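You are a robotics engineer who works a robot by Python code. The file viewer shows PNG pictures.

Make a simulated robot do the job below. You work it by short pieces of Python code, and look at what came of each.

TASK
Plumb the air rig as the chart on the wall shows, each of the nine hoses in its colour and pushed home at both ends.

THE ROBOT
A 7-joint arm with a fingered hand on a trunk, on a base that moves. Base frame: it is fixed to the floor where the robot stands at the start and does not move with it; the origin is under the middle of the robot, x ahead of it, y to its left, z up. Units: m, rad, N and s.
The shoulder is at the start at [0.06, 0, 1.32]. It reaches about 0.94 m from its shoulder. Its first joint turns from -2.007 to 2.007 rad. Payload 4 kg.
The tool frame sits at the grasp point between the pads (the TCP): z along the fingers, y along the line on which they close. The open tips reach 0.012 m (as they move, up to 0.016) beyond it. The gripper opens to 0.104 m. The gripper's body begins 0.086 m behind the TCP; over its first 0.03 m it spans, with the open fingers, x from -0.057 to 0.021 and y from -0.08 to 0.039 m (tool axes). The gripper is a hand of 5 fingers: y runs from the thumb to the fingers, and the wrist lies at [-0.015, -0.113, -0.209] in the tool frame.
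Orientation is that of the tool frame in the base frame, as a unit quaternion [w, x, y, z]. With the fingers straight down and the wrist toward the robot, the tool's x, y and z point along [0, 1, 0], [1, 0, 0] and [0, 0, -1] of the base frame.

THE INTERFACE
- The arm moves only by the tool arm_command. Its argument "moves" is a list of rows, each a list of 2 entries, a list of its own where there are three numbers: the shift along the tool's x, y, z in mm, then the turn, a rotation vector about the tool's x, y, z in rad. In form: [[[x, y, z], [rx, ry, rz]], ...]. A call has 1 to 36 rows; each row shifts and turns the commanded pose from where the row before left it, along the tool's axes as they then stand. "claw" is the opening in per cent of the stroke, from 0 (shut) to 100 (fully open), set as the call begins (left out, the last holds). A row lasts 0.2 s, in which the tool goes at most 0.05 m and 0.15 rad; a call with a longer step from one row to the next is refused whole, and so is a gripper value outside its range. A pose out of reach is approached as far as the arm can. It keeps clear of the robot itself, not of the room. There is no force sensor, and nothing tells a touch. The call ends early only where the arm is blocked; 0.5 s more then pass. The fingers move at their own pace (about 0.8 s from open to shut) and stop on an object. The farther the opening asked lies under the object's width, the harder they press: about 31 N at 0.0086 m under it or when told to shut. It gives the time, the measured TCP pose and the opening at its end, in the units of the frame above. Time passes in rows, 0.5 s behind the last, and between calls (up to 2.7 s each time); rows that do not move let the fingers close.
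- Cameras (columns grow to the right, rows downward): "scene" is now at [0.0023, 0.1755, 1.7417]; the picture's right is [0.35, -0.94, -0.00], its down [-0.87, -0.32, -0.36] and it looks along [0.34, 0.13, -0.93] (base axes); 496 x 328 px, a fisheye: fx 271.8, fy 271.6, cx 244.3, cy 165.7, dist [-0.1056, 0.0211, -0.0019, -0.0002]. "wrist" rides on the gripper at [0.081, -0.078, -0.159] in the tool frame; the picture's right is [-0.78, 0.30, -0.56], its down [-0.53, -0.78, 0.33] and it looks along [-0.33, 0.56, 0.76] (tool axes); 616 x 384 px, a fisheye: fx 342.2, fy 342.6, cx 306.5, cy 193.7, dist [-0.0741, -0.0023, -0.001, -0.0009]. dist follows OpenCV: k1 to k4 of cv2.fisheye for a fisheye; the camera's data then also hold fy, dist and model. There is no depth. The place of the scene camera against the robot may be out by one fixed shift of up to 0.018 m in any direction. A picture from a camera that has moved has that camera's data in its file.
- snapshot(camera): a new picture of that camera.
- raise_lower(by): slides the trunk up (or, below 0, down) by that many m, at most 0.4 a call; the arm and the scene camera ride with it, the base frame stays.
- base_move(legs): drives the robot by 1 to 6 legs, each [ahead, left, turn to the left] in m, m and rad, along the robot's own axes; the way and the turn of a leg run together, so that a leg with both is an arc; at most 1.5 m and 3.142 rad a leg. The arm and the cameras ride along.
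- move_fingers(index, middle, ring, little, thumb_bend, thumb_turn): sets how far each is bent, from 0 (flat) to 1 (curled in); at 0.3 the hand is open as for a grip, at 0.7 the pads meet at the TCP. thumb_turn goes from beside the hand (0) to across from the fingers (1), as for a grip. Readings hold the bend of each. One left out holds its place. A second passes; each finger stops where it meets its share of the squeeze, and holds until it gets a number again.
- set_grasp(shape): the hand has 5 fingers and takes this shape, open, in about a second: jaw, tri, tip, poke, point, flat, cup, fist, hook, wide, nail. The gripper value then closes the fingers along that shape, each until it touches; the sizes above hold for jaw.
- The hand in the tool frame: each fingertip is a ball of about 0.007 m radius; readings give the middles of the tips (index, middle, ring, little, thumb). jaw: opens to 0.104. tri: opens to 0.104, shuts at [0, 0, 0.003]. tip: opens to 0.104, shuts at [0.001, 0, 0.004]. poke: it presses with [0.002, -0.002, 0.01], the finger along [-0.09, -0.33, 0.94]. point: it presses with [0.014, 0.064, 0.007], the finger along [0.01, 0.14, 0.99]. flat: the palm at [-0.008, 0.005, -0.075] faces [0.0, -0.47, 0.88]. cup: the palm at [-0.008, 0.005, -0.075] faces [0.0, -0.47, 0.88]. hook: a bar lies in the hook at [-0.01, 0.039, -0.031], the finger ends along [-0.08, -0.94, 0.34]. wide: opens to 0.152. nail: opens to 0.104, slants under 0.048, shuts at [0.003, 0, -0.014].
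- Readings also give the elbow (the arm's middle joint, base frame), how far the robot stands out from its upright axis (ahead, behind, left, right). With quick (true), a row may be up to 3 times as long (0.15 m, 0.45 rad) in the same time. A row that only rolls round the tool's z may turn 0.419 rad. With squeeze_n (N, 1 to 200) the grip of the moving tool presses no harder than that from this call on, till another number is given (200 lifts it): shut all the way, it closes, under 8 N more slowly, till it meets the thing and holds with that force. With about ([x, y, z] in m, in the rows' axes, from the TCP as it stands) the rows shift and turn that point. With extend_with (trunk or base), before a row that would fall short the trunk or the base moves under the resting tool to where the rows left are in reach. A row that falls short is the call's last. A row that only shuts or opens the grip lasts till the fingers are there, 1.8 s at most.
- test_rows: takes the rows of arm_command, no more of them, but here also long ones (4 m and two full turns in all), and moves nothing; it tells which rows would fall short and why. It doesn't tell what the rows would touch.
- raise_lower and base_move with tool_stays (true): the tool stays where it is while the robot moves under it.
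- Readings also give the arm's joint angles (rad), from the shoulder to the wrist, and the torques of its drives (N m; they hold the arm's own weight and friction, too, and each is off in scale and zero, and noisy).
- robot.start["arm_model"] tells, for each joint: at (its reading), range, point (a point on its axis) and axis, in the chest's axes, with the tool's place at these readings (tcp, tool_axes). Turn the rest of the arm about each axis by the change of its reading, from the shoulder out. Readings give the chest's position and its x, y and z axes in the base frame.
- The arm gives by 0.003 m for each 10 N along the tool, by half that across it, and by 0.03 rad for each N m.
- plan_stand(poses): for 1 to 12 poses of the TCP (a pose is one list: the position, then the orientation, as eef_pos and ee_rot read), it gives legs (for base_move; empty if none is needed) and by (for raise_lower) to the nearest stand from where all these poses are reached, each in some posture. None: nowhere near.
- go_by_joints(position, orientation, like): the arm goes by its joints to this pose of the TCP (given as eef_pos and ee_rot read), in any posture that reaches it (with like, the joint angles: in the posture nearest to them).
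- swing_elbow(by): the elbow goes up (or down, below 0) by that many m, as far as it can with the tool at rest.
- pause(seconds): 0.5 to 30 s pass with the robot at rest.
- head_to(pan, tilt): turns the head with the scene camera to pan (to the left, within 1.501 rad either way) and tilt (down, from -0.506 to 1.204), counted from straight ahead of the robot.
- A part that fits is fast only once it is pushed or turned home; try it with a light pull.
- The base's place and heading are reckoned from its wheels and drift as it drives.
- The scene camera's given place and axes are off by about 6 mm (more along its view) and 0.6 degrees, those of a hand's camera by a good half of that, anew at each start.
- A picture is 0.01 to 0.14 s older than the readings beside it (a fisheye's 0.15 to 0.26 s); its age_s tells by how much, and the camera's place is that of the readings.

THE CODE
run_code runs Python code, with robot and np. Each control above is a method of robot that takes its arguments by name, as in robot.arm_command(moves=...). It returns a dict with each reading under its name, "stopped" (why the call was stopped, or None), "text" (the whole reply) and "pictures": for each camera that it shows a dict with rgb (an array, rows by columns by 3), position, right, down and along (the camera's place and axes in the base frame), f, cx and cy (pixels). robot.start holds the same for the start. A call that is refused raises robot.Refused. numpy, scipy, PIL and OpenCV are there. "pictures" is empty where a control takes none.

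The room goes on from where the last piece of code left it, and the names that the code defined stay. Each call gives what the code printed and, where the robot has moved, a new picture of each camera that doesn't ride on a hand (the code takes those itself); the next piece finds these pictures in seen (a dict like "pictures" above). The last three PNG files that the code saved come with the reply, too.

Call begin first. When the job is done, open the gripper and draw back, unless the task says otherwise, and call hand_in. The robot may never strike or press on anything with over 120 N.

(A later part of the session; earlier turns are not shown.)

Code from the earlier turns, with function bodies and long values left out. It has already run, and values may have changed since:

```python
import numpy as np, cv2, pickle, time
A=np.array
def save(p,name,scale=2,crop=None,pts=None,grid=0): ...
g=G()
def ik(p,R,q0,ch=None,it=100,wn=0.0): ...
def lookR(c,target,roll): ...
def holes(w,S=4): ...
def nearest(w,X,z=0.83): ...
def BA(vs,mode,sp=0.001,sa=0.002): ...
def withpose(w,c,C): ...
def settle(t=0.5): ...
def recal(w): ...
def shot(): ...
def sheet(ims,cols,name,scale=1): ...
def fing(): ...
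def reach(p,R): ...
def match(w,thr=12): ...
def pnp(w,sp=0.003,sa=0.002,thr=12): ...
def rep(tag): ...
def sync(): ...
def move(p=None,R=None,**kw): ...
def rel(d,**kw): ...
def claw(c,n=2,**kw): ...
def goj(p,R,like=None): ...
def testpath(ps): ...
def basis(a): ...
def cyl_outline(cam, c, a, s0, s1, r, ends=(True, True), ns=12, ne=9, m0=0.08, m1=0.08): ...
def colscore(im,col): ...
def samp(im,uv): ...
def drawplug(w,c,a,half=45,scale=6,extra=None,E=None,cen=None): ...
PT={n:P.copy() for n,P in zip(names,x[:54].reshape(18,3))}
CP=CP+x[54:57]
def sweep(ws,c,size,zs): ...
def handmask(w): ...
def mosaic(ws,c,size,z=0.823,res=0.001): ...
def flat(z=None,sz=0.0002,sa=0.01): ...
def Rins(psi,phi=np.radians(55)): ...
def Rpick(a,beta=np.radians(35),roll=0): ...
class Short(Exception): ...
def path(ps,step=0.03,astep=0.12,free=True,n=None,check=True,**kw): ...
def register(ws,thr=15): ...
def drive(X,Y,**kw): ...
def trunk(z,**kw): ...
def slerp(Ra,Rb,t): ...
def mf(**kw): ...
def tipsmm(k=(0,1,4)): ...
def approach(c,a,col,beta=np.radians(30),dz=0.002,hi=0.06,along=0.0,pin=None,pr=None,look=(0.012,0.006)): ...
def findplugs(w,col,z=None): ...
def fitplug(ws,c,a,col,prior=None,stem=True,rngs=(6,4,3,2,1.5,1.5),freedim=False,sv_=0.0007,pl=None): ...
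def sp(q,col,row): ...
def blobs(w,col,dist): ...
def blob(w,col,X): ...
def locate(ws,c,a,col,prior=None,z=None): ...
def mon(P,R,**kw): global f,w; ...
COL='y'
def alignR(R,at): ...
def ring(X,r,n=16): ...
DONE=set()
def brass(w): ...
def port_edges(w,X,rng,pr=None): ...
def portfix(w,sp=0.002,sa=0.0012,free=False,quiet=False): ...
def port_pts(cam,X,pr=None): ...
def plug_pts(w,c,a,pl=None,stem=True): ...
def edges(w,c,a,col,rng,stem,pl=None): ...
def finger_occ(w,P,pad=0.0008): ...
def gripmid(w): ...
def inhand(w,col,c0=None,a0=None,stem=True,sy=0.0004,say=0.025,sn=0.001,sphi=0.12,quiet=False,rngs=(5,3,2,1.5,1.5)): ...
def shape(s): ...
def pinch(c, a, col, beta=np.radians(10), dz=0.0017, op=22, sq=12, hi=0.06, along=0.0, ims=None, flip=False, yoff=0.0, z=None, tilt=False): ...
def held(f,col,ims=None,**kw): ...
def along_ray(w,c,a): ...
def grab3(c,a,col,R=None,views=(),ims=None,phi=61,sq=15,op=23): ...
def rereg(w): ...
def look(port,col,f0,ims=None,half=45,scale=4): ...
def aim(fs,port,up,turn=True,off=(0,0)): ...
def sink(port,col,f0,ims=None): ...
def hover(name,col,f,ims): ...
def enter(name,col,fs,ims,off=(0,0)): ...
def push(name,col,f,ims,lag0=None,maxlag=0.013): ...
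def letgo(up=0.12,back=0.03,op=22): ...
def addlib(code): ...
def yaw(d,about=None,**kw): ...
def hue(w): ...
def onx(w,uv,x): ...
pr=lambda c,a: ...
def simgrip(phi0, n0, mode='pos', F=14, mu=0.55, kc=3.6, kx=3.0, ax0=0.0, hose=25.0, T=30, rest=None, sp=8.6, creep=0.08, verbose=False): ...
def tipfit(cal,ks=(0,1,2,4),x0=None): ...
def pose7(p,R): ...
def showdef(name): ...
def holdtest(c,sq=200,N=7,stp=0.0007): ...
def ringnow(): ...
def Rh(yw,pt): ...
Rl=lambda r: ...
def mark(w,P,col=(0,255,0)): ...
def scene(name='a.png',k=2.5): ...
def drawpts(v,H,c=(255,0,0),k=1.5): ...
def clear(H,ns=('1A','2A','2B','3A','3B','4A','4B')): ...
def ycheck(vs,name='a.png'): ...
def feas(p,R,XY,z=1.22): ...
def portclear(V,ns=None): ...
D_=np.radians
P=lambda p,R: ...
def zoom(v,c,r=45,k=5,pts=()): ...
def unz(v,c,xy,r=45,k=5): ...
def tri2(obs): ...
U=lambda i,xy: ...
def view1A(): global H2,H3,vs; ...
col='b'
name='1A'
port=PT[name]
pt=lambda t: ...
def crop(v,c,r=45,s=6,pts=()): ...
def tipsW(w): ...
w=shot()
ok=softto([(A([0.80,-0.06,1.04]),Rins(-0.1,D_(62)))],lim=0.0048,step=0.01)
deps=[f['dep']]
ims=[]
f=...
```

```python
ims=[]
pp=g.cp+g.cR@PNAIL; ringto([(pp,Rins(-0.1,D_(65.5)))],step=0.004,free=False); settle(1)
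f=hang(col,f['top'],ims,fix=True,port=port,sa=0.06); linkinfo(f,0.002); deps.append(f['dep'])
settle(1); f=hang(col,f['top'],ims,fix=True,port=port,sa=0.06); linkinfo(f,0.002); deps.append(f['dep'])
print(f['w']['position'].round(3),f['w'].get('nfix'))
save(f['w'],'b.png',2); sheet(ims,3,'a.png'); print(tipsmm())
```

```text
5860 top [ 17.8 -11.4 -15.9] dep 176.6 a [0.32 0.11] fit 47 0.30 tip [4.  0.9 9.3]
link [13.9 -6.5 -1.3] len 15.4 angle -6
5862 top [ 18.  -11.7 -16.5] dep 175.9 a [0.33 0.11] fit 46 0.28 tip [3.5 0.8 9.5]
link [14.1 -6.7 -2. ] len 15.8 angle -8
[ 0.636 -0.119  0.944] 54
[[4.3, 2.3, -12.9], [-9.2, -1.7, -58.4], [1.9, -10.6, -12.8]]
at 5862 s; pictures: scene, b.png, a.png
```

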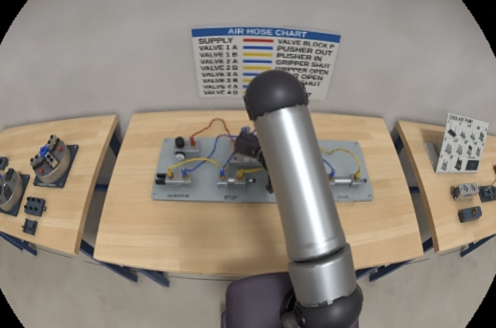

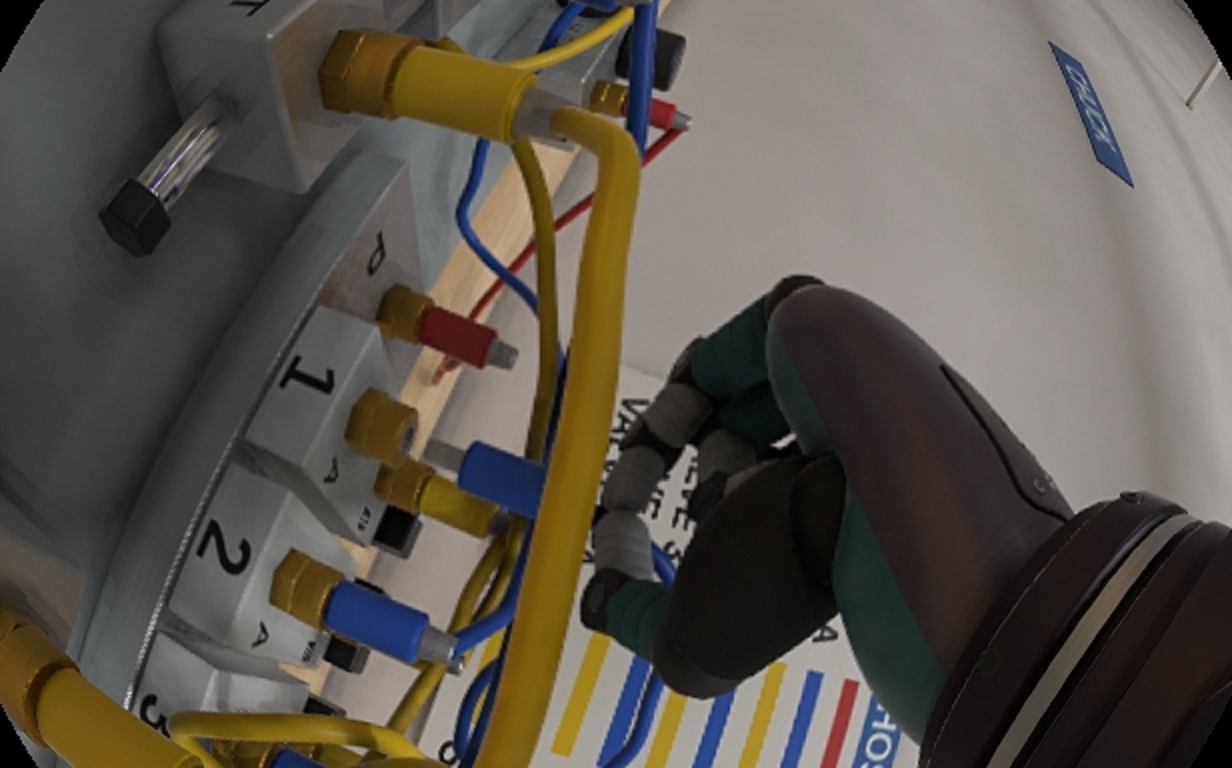

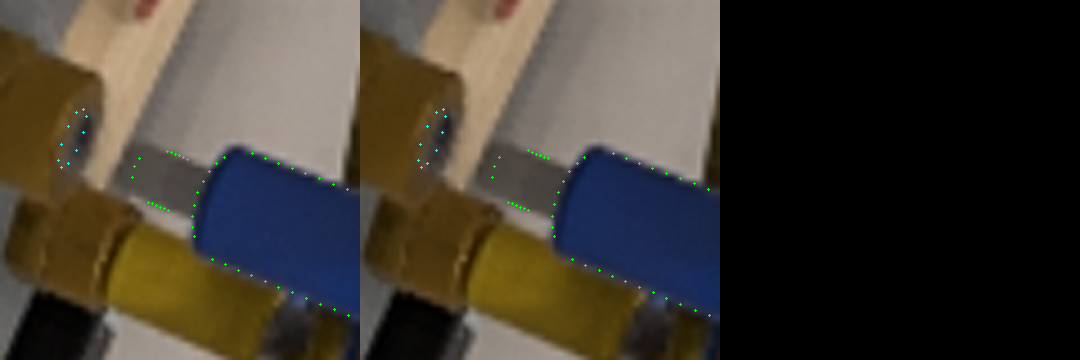

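```python
ims=[]; deps=deps[:4]; top0=A([0.0146,-0.009,-0.0118])
pp=g.cp+g.cR@PNAIL; ringto([(pp-[0,0,0.003],Rins(-0.1,D_(67.5)))],step=0.004,free=False); settle(1)
f=hang(col,top0,ims,fix=True,port=port,sa=0.04,sd=0.002,rngs=(6,4,3,2,1.5)); linkinfo(f,0.002)
settle(1); f=hang(col,f['top'],ims,fix=True,port=port,rngs=(6,4,3,2,1.5)); linkinfo(f,0.002)
print(f['w']['position'].round(3),f['w'].get('nfix'))
save(f['w'],'b.png',2); sheet(ims,3,'a.png'); print(tipsmm())
```

```text
5864 top [ 14.4  -9.3 -12.2] dep 181.8 a [0.09 0.03] fit 54 0.20 tip [-1.9 -1.3  6.1]
link [10.5 -4.4  2.3] len 11.6 angle 12
5866 top [ 13.8  -8.4 -10.4] dep 183.9 a [0.06 0.02] fit 52 0.23 tip [-1.5 -1.3  5.8]
link [10.  -3.4  4.1] len 11.3 angle 22
[ 0.636 -0.119  0.936] 52
[[4.3, 2.3, -12.9], [-9.2, -1.7, -58.4], [1.9, -10.6, -12.8]]
at 5866 s; pictures: scene, b.png, a.png
```

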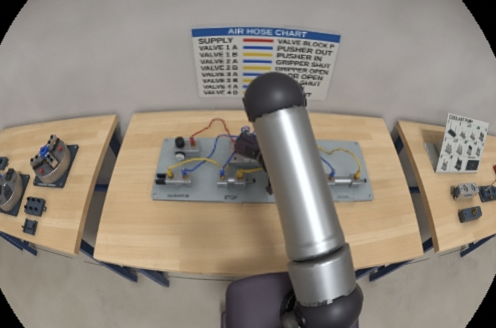

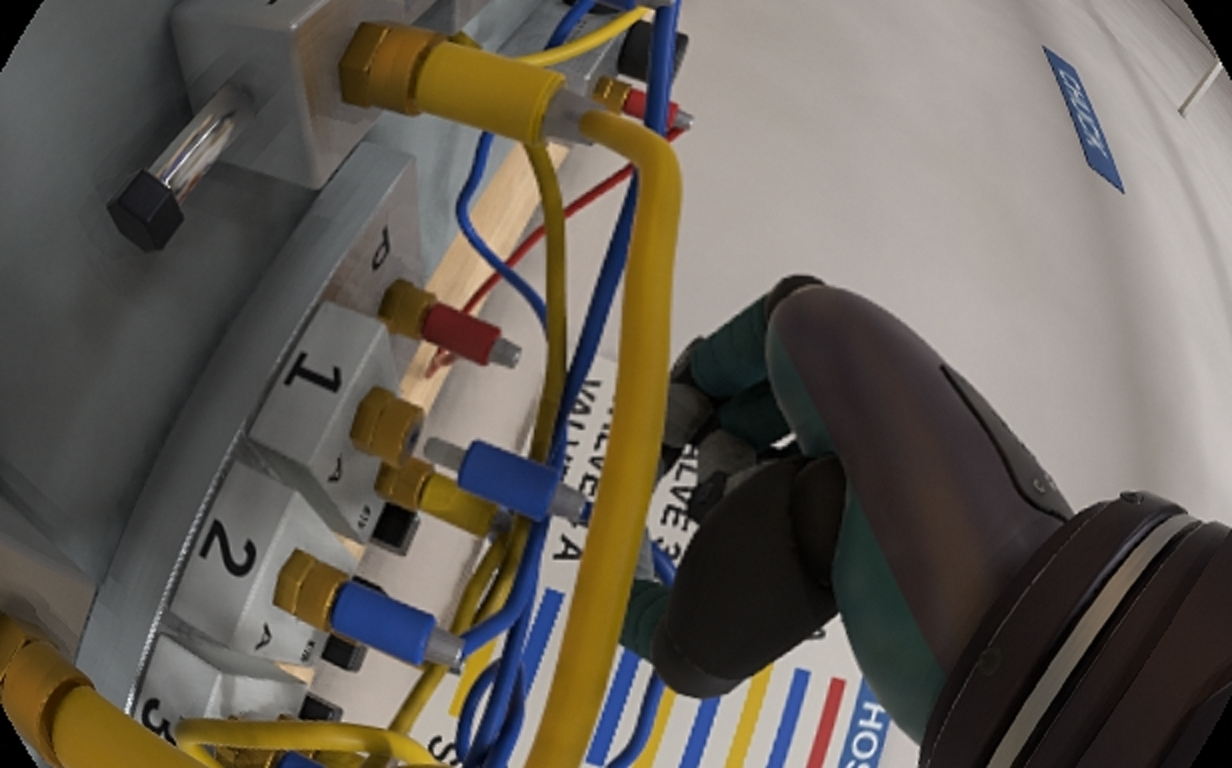

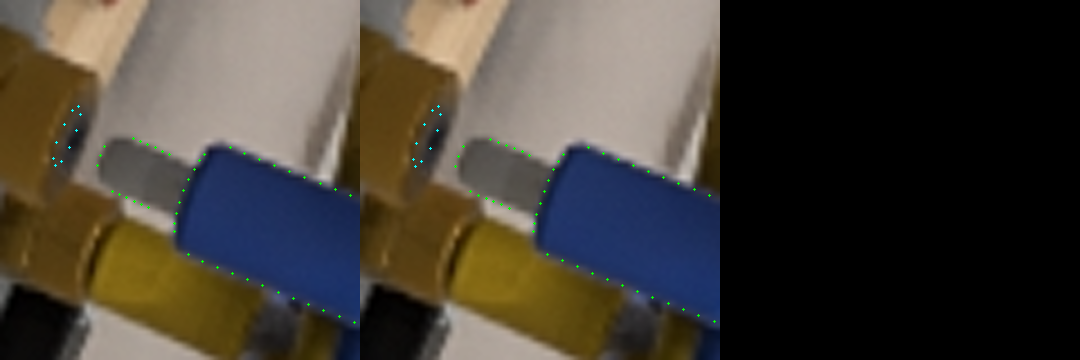

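```python
ims=[]; deps+= [0.1818,f['dep']]
f=enter4(name,col,f,ims,deps=deps,b=0.0012,tries=4); print(tipsmm()); sheet(ims[-8:],4,'a.png'); save(f['w'],'b.png',2)
```

```text
try 0 b 1.2 [ 0.8 -0.   3.4] top [13.7 -8.2 -9.8] a [0.04 0.02]
   ex 2.0 up 0.9 side -0.2 dep 0.2 da [0.04 0.01] F [ 0.4  0.  -3.2]
   ex 4.5 up 1.0 side -0.2 dep -0.2 da [0.09 0.01] F [ 1.1  0.2 -5.9]
miss
  try 1 b -1.0 [-0.4  0.1  2.1] top [ 13.7  -8.2 -10. ] a [0.03 0.01]
   ex 2.0 up 1.3 side 0.4 dep -0.7 da [0.07 0.04] F [ 0.3  0.  -3.2]
   ex 4.5 up 1.2 side 0.4 dep -1.1 da [0.09 0.06] F [ 0.6  0.2 -6. ]
miss
  try 2 b 3.4 [-0.4 -0.6  2.9] top [13.6 -8.1 -9.9] a [0.01 0.01]
   ex 2.0 up -0.9 side 0.1 dep 1.7 da [0.08 0.02] F [-0.4 -0.1 -0.6]
   ex 4.5 up -2.1 side -0.0 dep 2.2 da [0.09 0.  ] F [-0.9 -0.3 -2. ]
   ex 7.0 up -2.7 side -0.0 dep 0.7 da [0.05 0.03] F [-0.7 -0.2 -3.9]
   ex 9.5 up -4.1 side 0.0 dep 0.6 da [0.02 0.02] F [-0.6 -0.2 -4.3]
   ex 12.0 up -4.2 side 0.0 dep -0.4 da [0.01 0.01] F [-0.7 -0.2 -6.7]
   ex 14.5 up -5.1 side 0.0 dep 0.6 da [-0.   -0.01] F [-0.5 -0.1 -9.4]
IN 1A
[[4.3, 2.3, -12.9], [-9.2, -1.7, -58.4], [1.9, -10.6, -12.8]]
at 5909 s; pictures: scene, a.png, b.png
```

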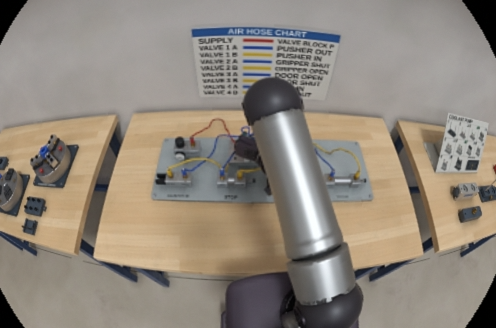

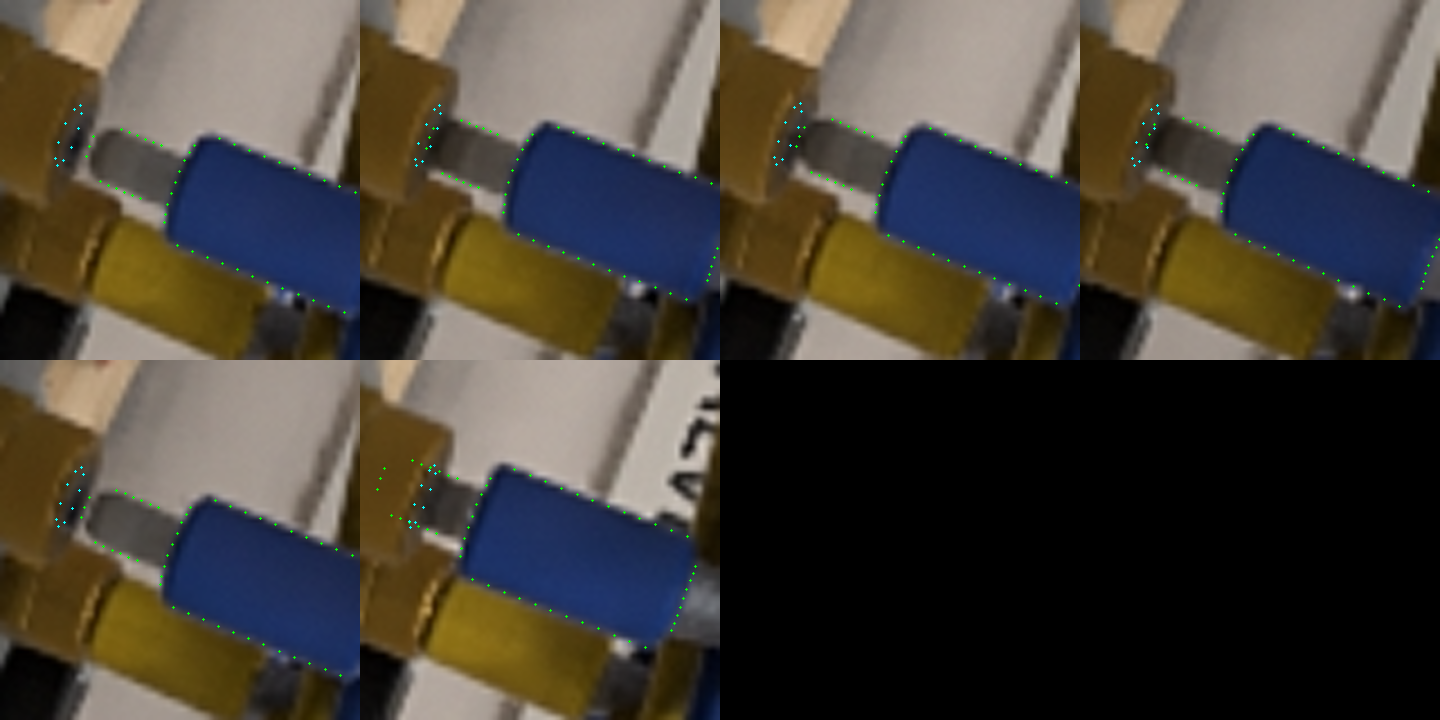

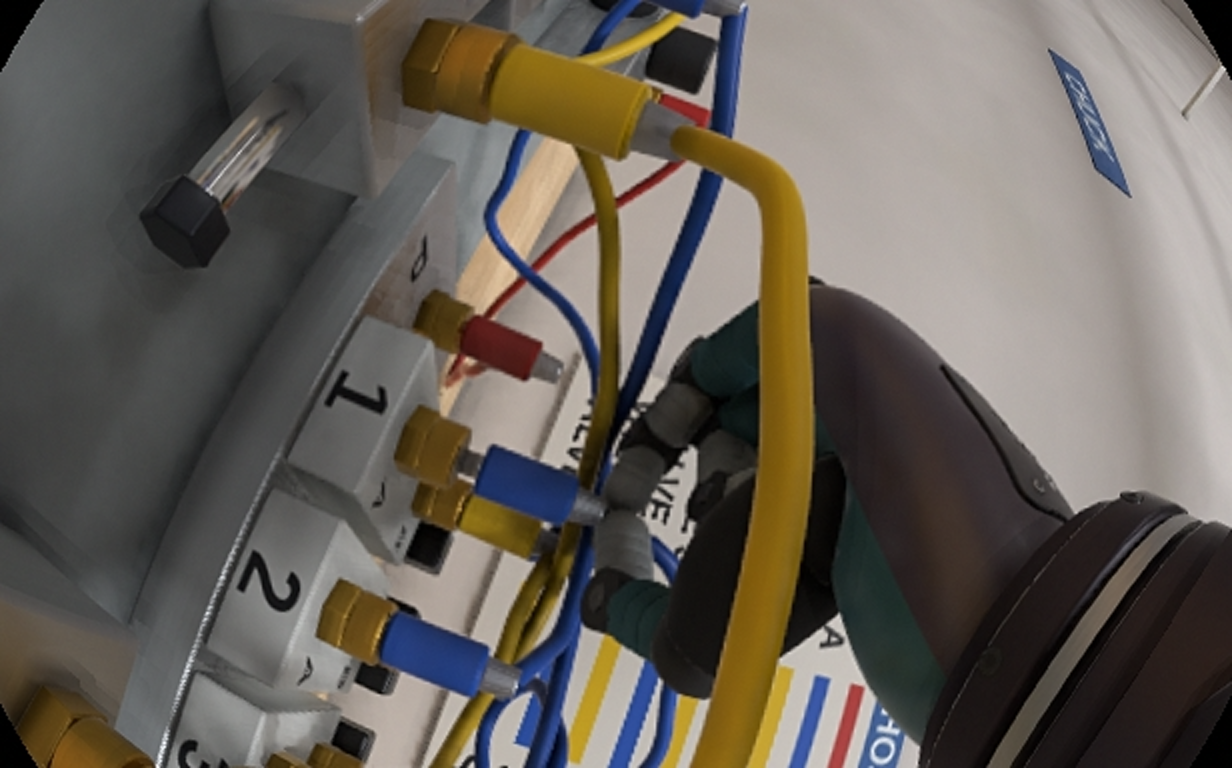

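```python
ims=[]
f=pushhose(name,col,f,ims,Fok=12.5,release=False); print(tipsmm()); f=seat(port,col,f,ims); sheet(ims[-8:],4,'a.png'); save(f['w'],'b.png',2)
```

```text
5910 gap 6.5 scan 6.8 dz 0.8 a [0.03 0.  ] fit 42 49 grip-c [ 4.7  4.4 26.3] tq -13.86
5912 gap 6.2 scan 6.4 dz 0.8 a [0.03 0.01] fit 42 48 grip-c [ 5.1  3.9 26.9] tq -13.6
   F [-1.5 -0.2 -9.1]
5914 gap 6.0 scan 6.4 dz 0.6 a [0.01 0.02] fit 42 49 grip-c [ 5.2  3.7 26.8] tq -13.53
   F [ 0.1  0.1 -9.9]
5916 gap 4.9 scan 4.8 dz 0.4 a [0.06 0.03] fit 42 46 grip-c [ 5.8  3.7 26.2] tq -12.81
   F [  0.2   0.2 -11.3]
5918 gap 1.4 scan 1.2 dz 0.2 a [0.12 0.02] fit 41 38 grip-c [ 5.5  3.3 26.3] tq -14.55
   F [-0.3  0.1 -8.2]
5919 gap 0.8 scan 0.8 dz 1.4 a [0.09 0.02] fit 42 32 grip-c [ 5.6  2.9 25.6] tq -14.18
   F [-2.   0.2 -8.5]
5921 gap 0.9 scan 0.8 dz 0.4 a [0.11 0.04] fit 42 34 grip-c [ 6.1  2.  24.4] tq -12.33
   F [ -1.7   0.4 -11.2]
5923 gap 0.9 scan 0.8 dz 0.6 a [0.1  0.03] fit 42 35 grip-c [ 6.7  1.5 23.7] tq -10.69
   F [ -1.6   0.2 -13.5]
1A NOT home
[[3.7, 2.7, -11.7], [-9.2, -1.7, -58.4], [0.8, -11.1, -14.0]]
5925 gap 0.8 scan 0.8 dz 0.6 a [0.1  0.03] fit 42 33 grip-c [ 8.1  2.1 25.5] tq -17.42
at 5925 s; pictures: scene, a.png, b.png
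```

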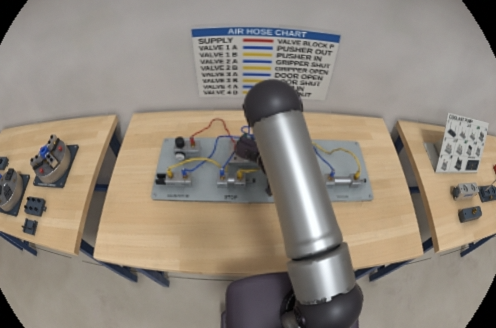

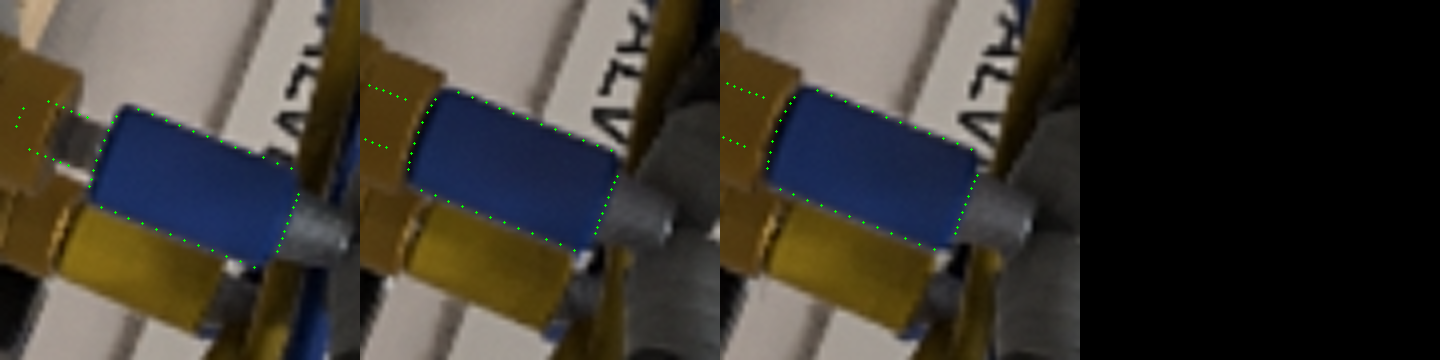

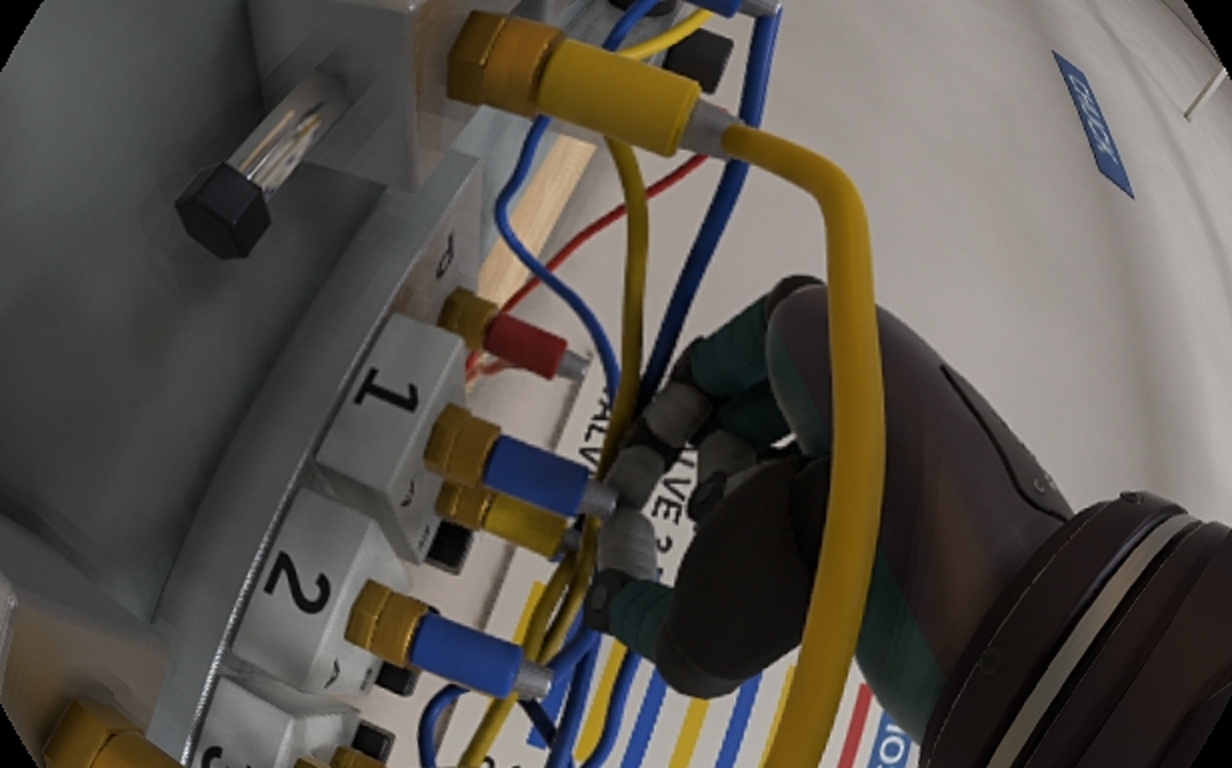

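```python
ims=[]
claw(24,3); move(g.cp-g.cR[:,2]*0.04+[0,0,0.008],None,step=0.008,check=False); f=seat(port,col,f,ims)
if f['gap']<0.003: DONE.add(name)
print(len(DONE),force(g.tq0).round(1)); save(f['w'],'b.png',2)
```

```text
5929 gap 0.9 scan 1.0 dz 0.4 a [ 0.04 -0.02] fit 42 53 grip-c [-29.6   9.7  46.5] tq -18.52
18 [-1.3 -0.2 -0.2]
at 5929 s; pictures: scene, b.png
```

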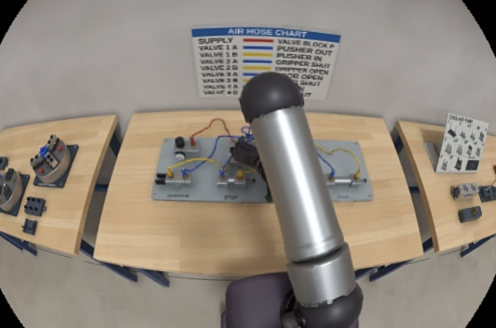

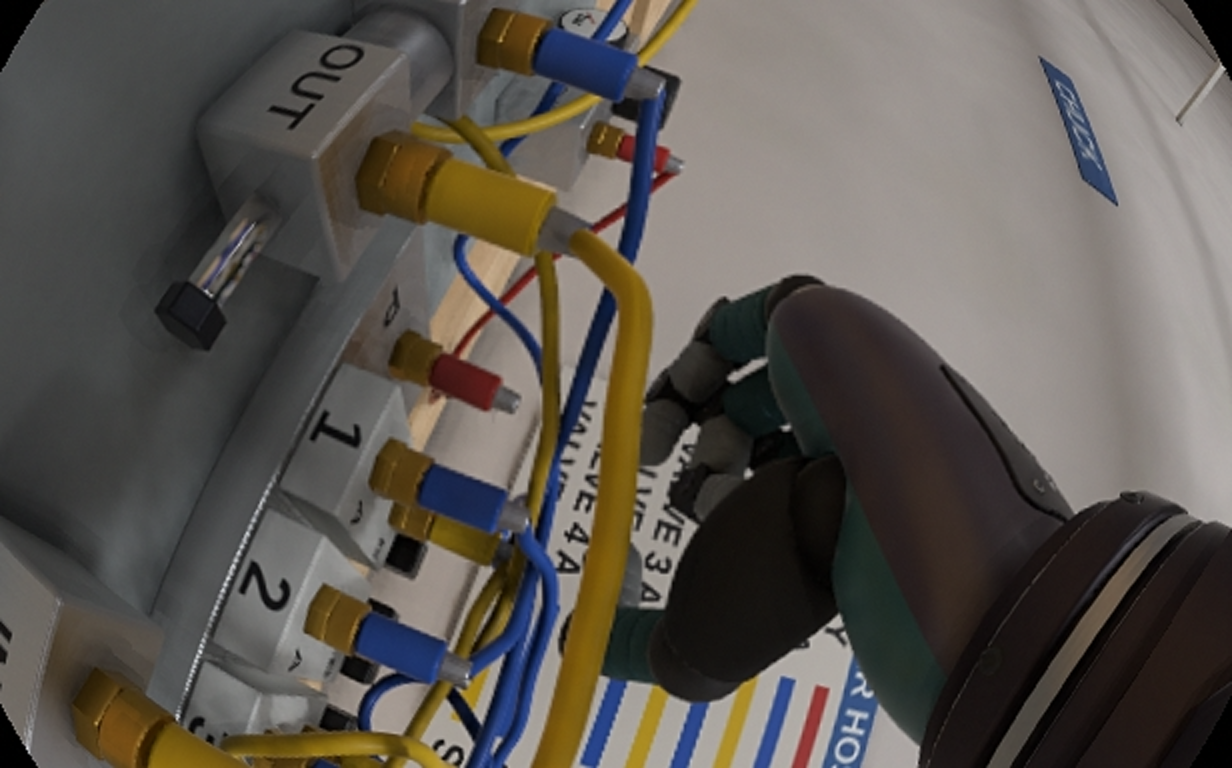

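```python
print(softto([g.cp+g.cR@PNAIL+[0,0,0.13]],lim=0.0048,step=0.012))
w=portfix(shot(),quiet=True); save(w,'b.png',2)
for n in ['zfix','portfix','drawplug','sheet','zoom','drive','trunk','register']:
    try: showdef(n)
    except Exception as e: print(n,e)
print({k:v.round(4).tolist() for k,v in PT.items()}); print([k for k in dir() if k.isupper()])
```

```text
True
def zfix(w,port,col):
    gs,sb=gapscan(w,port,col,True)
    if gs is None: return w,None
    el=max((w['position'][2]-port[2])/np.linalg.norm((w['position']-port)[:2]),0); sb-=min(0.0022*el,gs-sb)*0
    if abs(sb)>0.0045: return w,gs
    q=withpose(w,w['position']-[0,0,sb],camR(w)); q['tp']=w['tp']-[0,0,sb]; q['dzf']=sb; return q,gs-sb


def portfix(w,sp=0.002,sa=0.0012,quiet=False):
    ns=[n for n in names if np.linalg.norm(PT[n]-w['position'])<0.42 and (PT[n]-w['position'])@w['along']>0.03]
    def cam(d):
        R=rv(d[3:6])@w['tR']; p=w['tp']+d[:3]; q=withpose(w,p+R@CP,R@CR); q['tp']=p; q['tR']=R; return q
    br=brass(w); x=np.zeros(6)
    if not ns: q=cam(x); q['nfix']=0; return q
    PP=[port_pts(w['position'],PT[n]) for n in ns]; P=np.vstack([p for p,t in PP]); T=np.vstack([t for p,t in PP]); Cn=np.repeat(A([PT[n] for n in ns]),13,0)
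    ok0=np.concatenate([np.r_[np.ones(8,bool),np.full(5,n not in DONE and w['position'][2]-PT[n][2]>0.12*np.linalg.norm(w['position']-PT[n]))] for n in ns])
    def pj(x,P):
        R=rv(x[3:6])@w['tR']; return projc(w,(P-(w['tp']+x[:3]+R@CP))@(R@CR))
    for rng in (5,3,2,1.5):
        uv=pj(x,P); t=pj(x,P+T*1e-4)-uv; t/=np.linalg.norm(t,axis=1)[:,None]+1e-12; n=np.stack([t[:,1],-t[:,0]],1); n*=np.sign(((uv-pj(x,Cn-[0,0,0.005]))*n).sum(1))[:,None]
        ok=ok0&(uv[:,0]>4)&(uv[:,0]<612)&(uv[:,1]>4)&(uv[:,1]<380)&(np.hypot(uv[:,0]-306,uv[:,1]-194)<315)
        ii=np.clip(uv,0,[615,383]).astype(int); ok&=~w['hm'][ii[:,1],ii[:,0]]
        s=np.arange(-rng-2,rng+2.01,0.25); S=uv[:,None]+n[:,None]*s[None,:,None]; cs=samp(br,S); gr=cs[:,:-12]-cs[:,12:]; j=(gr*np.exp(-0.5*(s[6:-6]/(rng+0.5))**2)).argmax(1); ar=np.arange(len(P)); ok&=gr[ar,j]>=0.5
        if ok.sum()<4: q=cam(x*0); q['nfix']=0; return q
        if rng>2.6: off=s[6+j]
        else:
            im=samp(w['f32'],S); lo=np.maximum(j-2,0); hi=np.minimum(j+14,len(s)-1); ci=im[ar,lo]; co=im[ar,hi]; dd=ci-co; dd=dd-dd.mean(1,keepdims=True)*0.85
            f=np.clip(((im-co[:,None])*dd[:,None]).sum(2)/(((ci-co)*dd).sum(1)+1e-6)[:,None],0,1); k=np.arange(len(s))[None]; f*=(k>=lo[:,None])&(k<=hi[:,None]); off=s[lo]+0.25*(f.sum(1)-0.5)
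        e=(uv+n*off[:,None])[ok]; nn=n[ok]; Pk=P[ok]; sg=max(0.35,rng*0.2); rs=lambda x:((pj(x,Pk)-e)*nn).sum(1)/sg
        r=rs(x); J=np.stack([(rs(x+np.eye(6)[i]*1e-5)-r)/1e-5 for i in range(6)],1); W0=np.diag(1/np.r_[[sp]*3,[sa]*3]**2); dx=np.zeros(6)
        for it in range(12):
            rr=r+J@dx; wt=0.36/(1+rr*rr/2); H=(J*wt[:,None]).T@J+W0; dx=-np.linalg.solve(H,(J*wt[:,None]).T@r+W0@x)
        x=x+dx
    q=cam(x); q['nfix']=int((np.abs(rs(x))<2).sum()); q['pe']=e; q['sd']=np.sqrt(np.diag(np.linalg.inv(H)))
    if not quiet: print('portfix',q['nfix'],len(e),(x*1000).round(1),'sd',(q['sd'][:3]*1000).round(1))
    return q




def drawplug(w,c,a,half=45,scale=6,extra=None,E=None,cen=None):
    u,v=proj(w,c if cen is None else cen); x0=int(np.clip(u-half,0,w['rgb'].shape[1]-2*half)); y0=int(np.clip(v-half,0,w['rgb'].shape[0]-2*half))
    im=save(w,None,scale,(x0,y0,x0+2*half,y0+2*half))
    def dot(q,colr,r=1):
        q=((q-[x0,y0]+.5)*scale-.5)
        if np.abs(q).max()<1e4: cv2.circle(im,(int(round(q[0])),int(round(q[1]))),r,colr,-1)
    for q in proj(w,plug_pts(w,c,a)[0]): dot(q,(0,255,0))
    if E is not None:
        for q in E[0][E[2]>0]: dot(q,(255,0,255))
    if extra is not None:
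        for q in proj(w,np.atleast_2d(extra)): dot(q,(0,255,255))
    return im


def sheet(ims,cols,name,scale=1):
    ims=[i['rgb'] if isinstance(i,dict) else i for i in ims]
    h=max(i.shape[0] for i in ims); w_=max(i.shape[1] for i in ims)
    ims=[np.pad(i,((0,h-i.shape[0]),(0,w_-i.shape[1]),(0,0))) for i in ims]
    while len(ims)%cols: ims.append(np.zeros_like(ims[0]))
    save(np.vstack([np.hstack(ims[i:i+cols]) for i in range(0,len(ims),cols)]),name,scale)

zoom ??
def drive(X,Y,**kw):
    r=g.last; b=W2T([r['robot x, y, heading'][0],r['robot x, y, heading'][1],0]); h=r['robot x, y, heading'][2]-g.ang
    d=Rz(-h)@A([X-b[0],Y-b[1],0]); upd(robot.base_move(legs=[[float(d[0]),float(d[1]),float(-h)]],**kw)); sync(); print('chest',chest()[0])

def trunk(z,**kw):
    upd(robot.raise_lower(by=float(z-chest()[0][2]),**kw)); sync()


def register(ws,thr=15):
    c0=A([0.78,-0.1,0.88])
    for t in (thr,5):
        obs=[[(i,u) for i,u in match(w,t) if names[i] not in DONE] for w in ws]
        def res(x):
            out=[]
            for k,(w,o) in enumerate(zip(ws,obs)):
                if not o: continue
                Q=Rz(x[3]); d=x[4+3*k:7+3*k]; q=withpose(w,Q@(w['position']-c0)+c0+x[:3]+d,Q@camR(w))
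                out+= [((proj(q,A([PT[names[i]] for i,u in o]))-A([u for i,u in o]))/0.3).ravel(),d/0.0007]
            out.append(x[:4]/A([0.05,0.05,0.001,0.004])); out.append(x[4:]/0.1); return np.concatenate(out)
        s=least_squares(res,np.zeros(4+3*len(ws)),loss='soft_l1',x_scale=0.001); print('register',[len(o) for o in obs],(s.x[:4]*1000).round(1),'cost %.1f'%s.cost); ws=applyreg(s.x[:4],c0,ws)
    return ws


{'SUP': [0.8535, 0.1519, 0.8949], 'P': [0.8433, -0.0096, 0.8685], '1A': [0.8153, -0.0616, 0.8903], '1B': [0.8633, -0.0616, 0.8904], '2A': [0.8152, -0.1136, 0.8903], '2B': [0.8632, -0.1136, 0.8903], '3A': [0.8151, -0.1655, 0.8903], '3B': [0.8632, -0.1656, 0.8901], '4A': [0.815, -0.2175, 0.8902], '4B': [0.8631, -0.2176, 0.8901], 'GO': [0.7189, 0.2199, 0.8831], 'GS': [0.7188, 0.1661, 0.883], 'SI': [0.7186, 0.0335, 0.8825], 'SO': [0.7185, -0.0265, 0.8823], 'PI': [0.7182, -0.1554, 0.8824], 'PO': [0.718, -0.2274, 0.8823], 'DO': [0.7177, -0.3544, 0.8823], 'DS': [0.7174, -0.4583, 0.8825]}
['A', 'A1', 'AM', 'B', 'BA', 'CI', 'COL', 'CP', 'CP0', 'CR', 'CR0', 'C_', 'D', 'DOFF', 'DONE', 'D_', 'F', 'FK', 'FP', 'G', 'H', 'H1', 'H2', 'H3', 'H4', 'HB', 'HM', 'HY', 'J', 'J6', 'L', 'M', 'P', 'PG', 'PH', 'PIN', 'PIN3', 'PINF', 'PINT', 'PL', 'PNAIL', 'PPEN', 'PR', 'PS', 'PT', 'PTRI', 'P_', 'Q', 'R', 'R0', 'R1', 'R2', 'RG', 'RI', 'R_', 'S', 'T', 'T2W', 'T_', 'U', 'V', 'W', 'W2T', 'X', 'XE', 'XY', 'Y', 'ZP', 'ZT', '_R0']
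at 5936 s; pictures: scene, b.png
```

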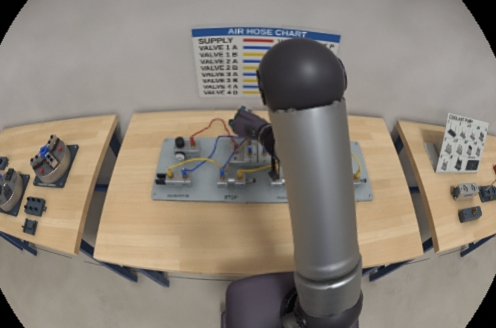

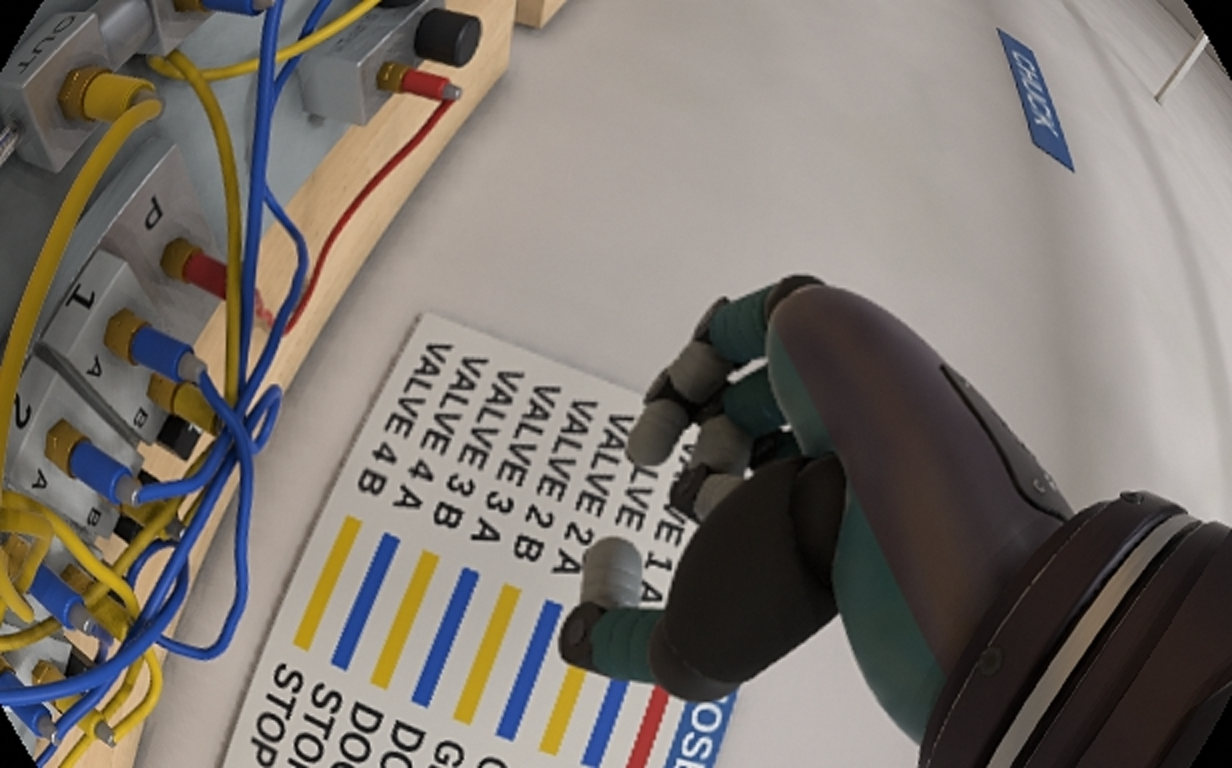

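```python
ALL=[]
for psi,X,Y,Z,ph in ((0.0,0.80,-0.06,1.10,35),(0.9,0.85,-0.13,1.10,28),(0.1,0.84,-0.20,1.10,22),(-0.9,0.82,-0.16,1.10,25),(-1.7,0.78,-0.22,1.10,22),(-0.9,0.80,-0.30,1.10,25)):
    try: fly(A([X,Y,Z]),Rins(psi,D_(ph))); ALL.append(portfix(shot(),quiet=True))
    except Short as e: print('skip',psi,str(e)[:60])
sheet([save(v,None,1.5) for v in ALL],2,'a.png')
```

```text
at 5951 s; pictures: scene, a.png
```

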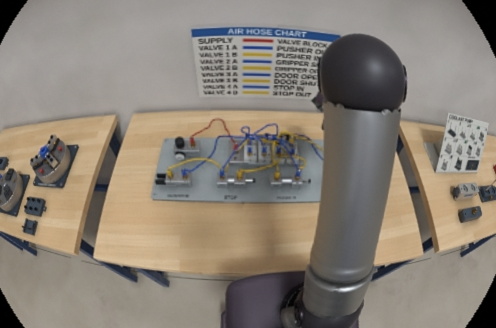

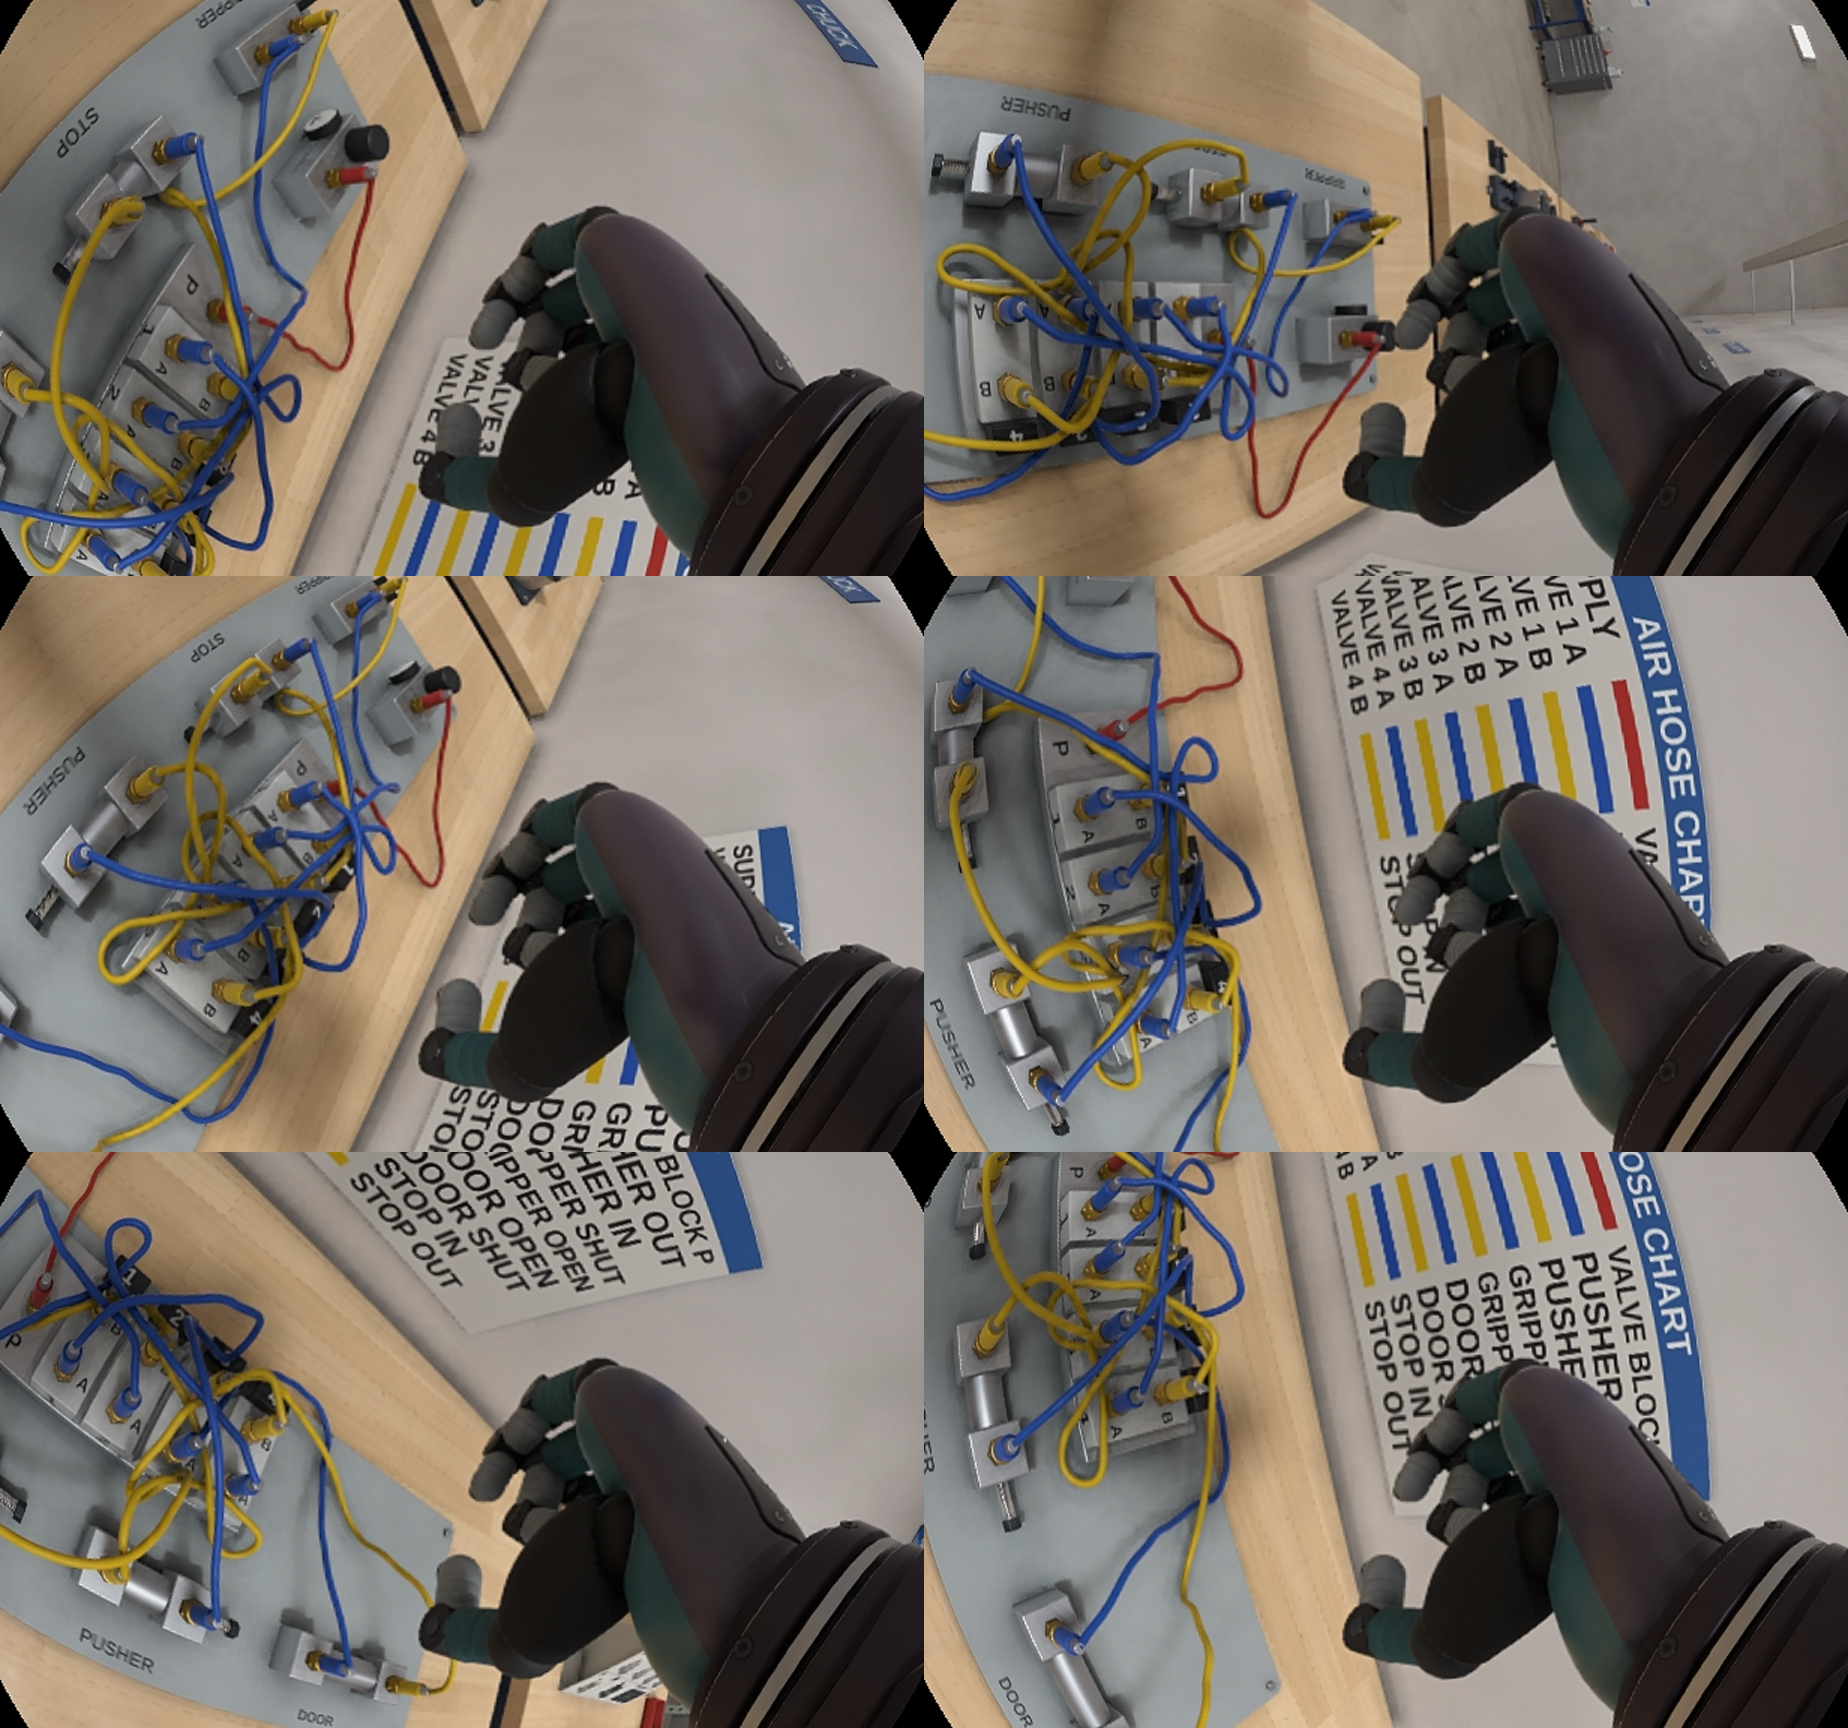

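```python
up=A([0,0,0.0335]); HP=trace2(ALL,PT['PO']+up,[0.5,0.3,0.8],'b',n=22,s0=0.6); print('PO hose top z',HP[:,2].max().round(3),HP[HP[:,2].argmax()].round(3))
print(COL)
cand=[(psi,X,Y,1.05,ph) for psi,X,Y,ph in ((0.0,0.74,-0.36,72),(-0.6,0.75,-0.40,72),(0.0,0.76,-0.22,72),(-0.6,0.77,-0.26,72),(0.0,0.77,-0.08,72),(-0.5,0.77,-0.10,72),(0.2,0.77,0.05,72),(0.0,0.76,0.14,72))]
for psi,X,Y,Z,ph in cand:
    R=Rins(psi,D_(ph)); print((psi,X,Y),(A([X,Y,Z])+R@CP).round(3),testpath([(A([X,Y,1.09]),R),(A([X,Y,Z]),R)])[1][:70])
```

```text
PO hose top z 0.946 [ 0.825 -0.162  0.946]
y
(0.0, 0.74, -0.36) [ 0.558 -0.442  1.021] every row is in reach
(-0.6, 0.75, -0.4) [ 0.554 -0.365  1.021] every row is in reach
(0.0, 0.76, -0.22) [ 0.578 -0.302  1.021] every row is in reach
(-0.6, 0.77, -0.26) [ 0.574 -0.225  1.021] every row is in reach
(0.0, 0.77, -0.08) [ 0.588 -0.162  1.021] every row is in reach
(-0.5, 0.77, -0.1) [ 0.571 -0.085  1.021] every row is in reach
(0.2, 0.77, 0.05) [ 0.608 -0.066  1.021] every row is in reach
(0.0, 0.76, 0.14) [0.578 0.058 1.021] every row is in reach
at 5951 s; pictures: scene
```

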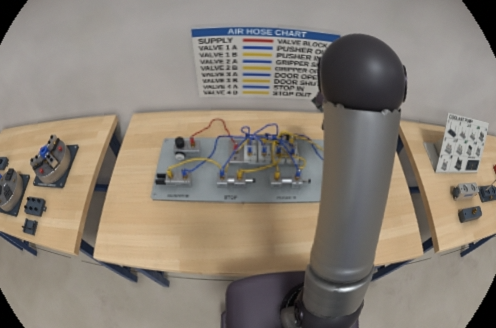

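```python
LV=[]
cand=[(-0.5,0.68,-0.46,1.0,76),(0.0,0.70,-0.36,1.01,76),(-0.6,0.78,-0.30,1.02,76),(0.1,0.77,-0.22,1.02,76),(-0.6,0.78,-0.16,1.02,76),(0.1,0.77,-0.08,1.02,76),(-0.5,0.77,-0.02,1.02,76),(0.3,0.77,0.05,1.02,76),(0.0,0.74,0.16,1.02,76),(0.2,0.69,0.20,1.0,76)]
fly(A([0.70,-0.42,1.10]),Rins(-0.5,D_(60)))
for psi,X,Y,Z,ph in cand:
    R=Rins(psi,D_(ph))
    try: fly(A([X,Y,Z]),R,zmin=1.03); LV.append(portfix(shot(),quiet=True)); print(psi,X,Y,LV[-1]['position'].round(3),LV[-1]['nfix'])
    except Short as e: print('skip',psi,X,Y,str(e)[:80])
sheet(LV,3,'a.png')
```

```text
-0.5 0.68 -0.46 [ 0.484 -0.448  0.962] 16
0.0 0.7 -0.36 [ 0.519 -0.443  0.969] 45
-0.6 0.78 -0.3 [ 0.586 -0.264  0.976] 24
0.1 0.77 -0.22 [ 0.599 -0.316  0.978] 44
-0.6 0.78 -0.16 [ 0.588 -0.126  0.976] 44
0.1 0.77 -0.08 [ 0.601 -0.181  0.975] 55
-0.5 0.77 -0.02 [ 0.573 -0.005  0.979] 50
0.3 0.77 0.05 [ 0.624 -0.081  0.978] 36
0.0 0.74 0.16 [0.561 0.078 0.98 ] 21
0.2 0.69 0.2 [0.531 0.088 0.958] 22
at 5978 s; pictures: scene, a.png
```

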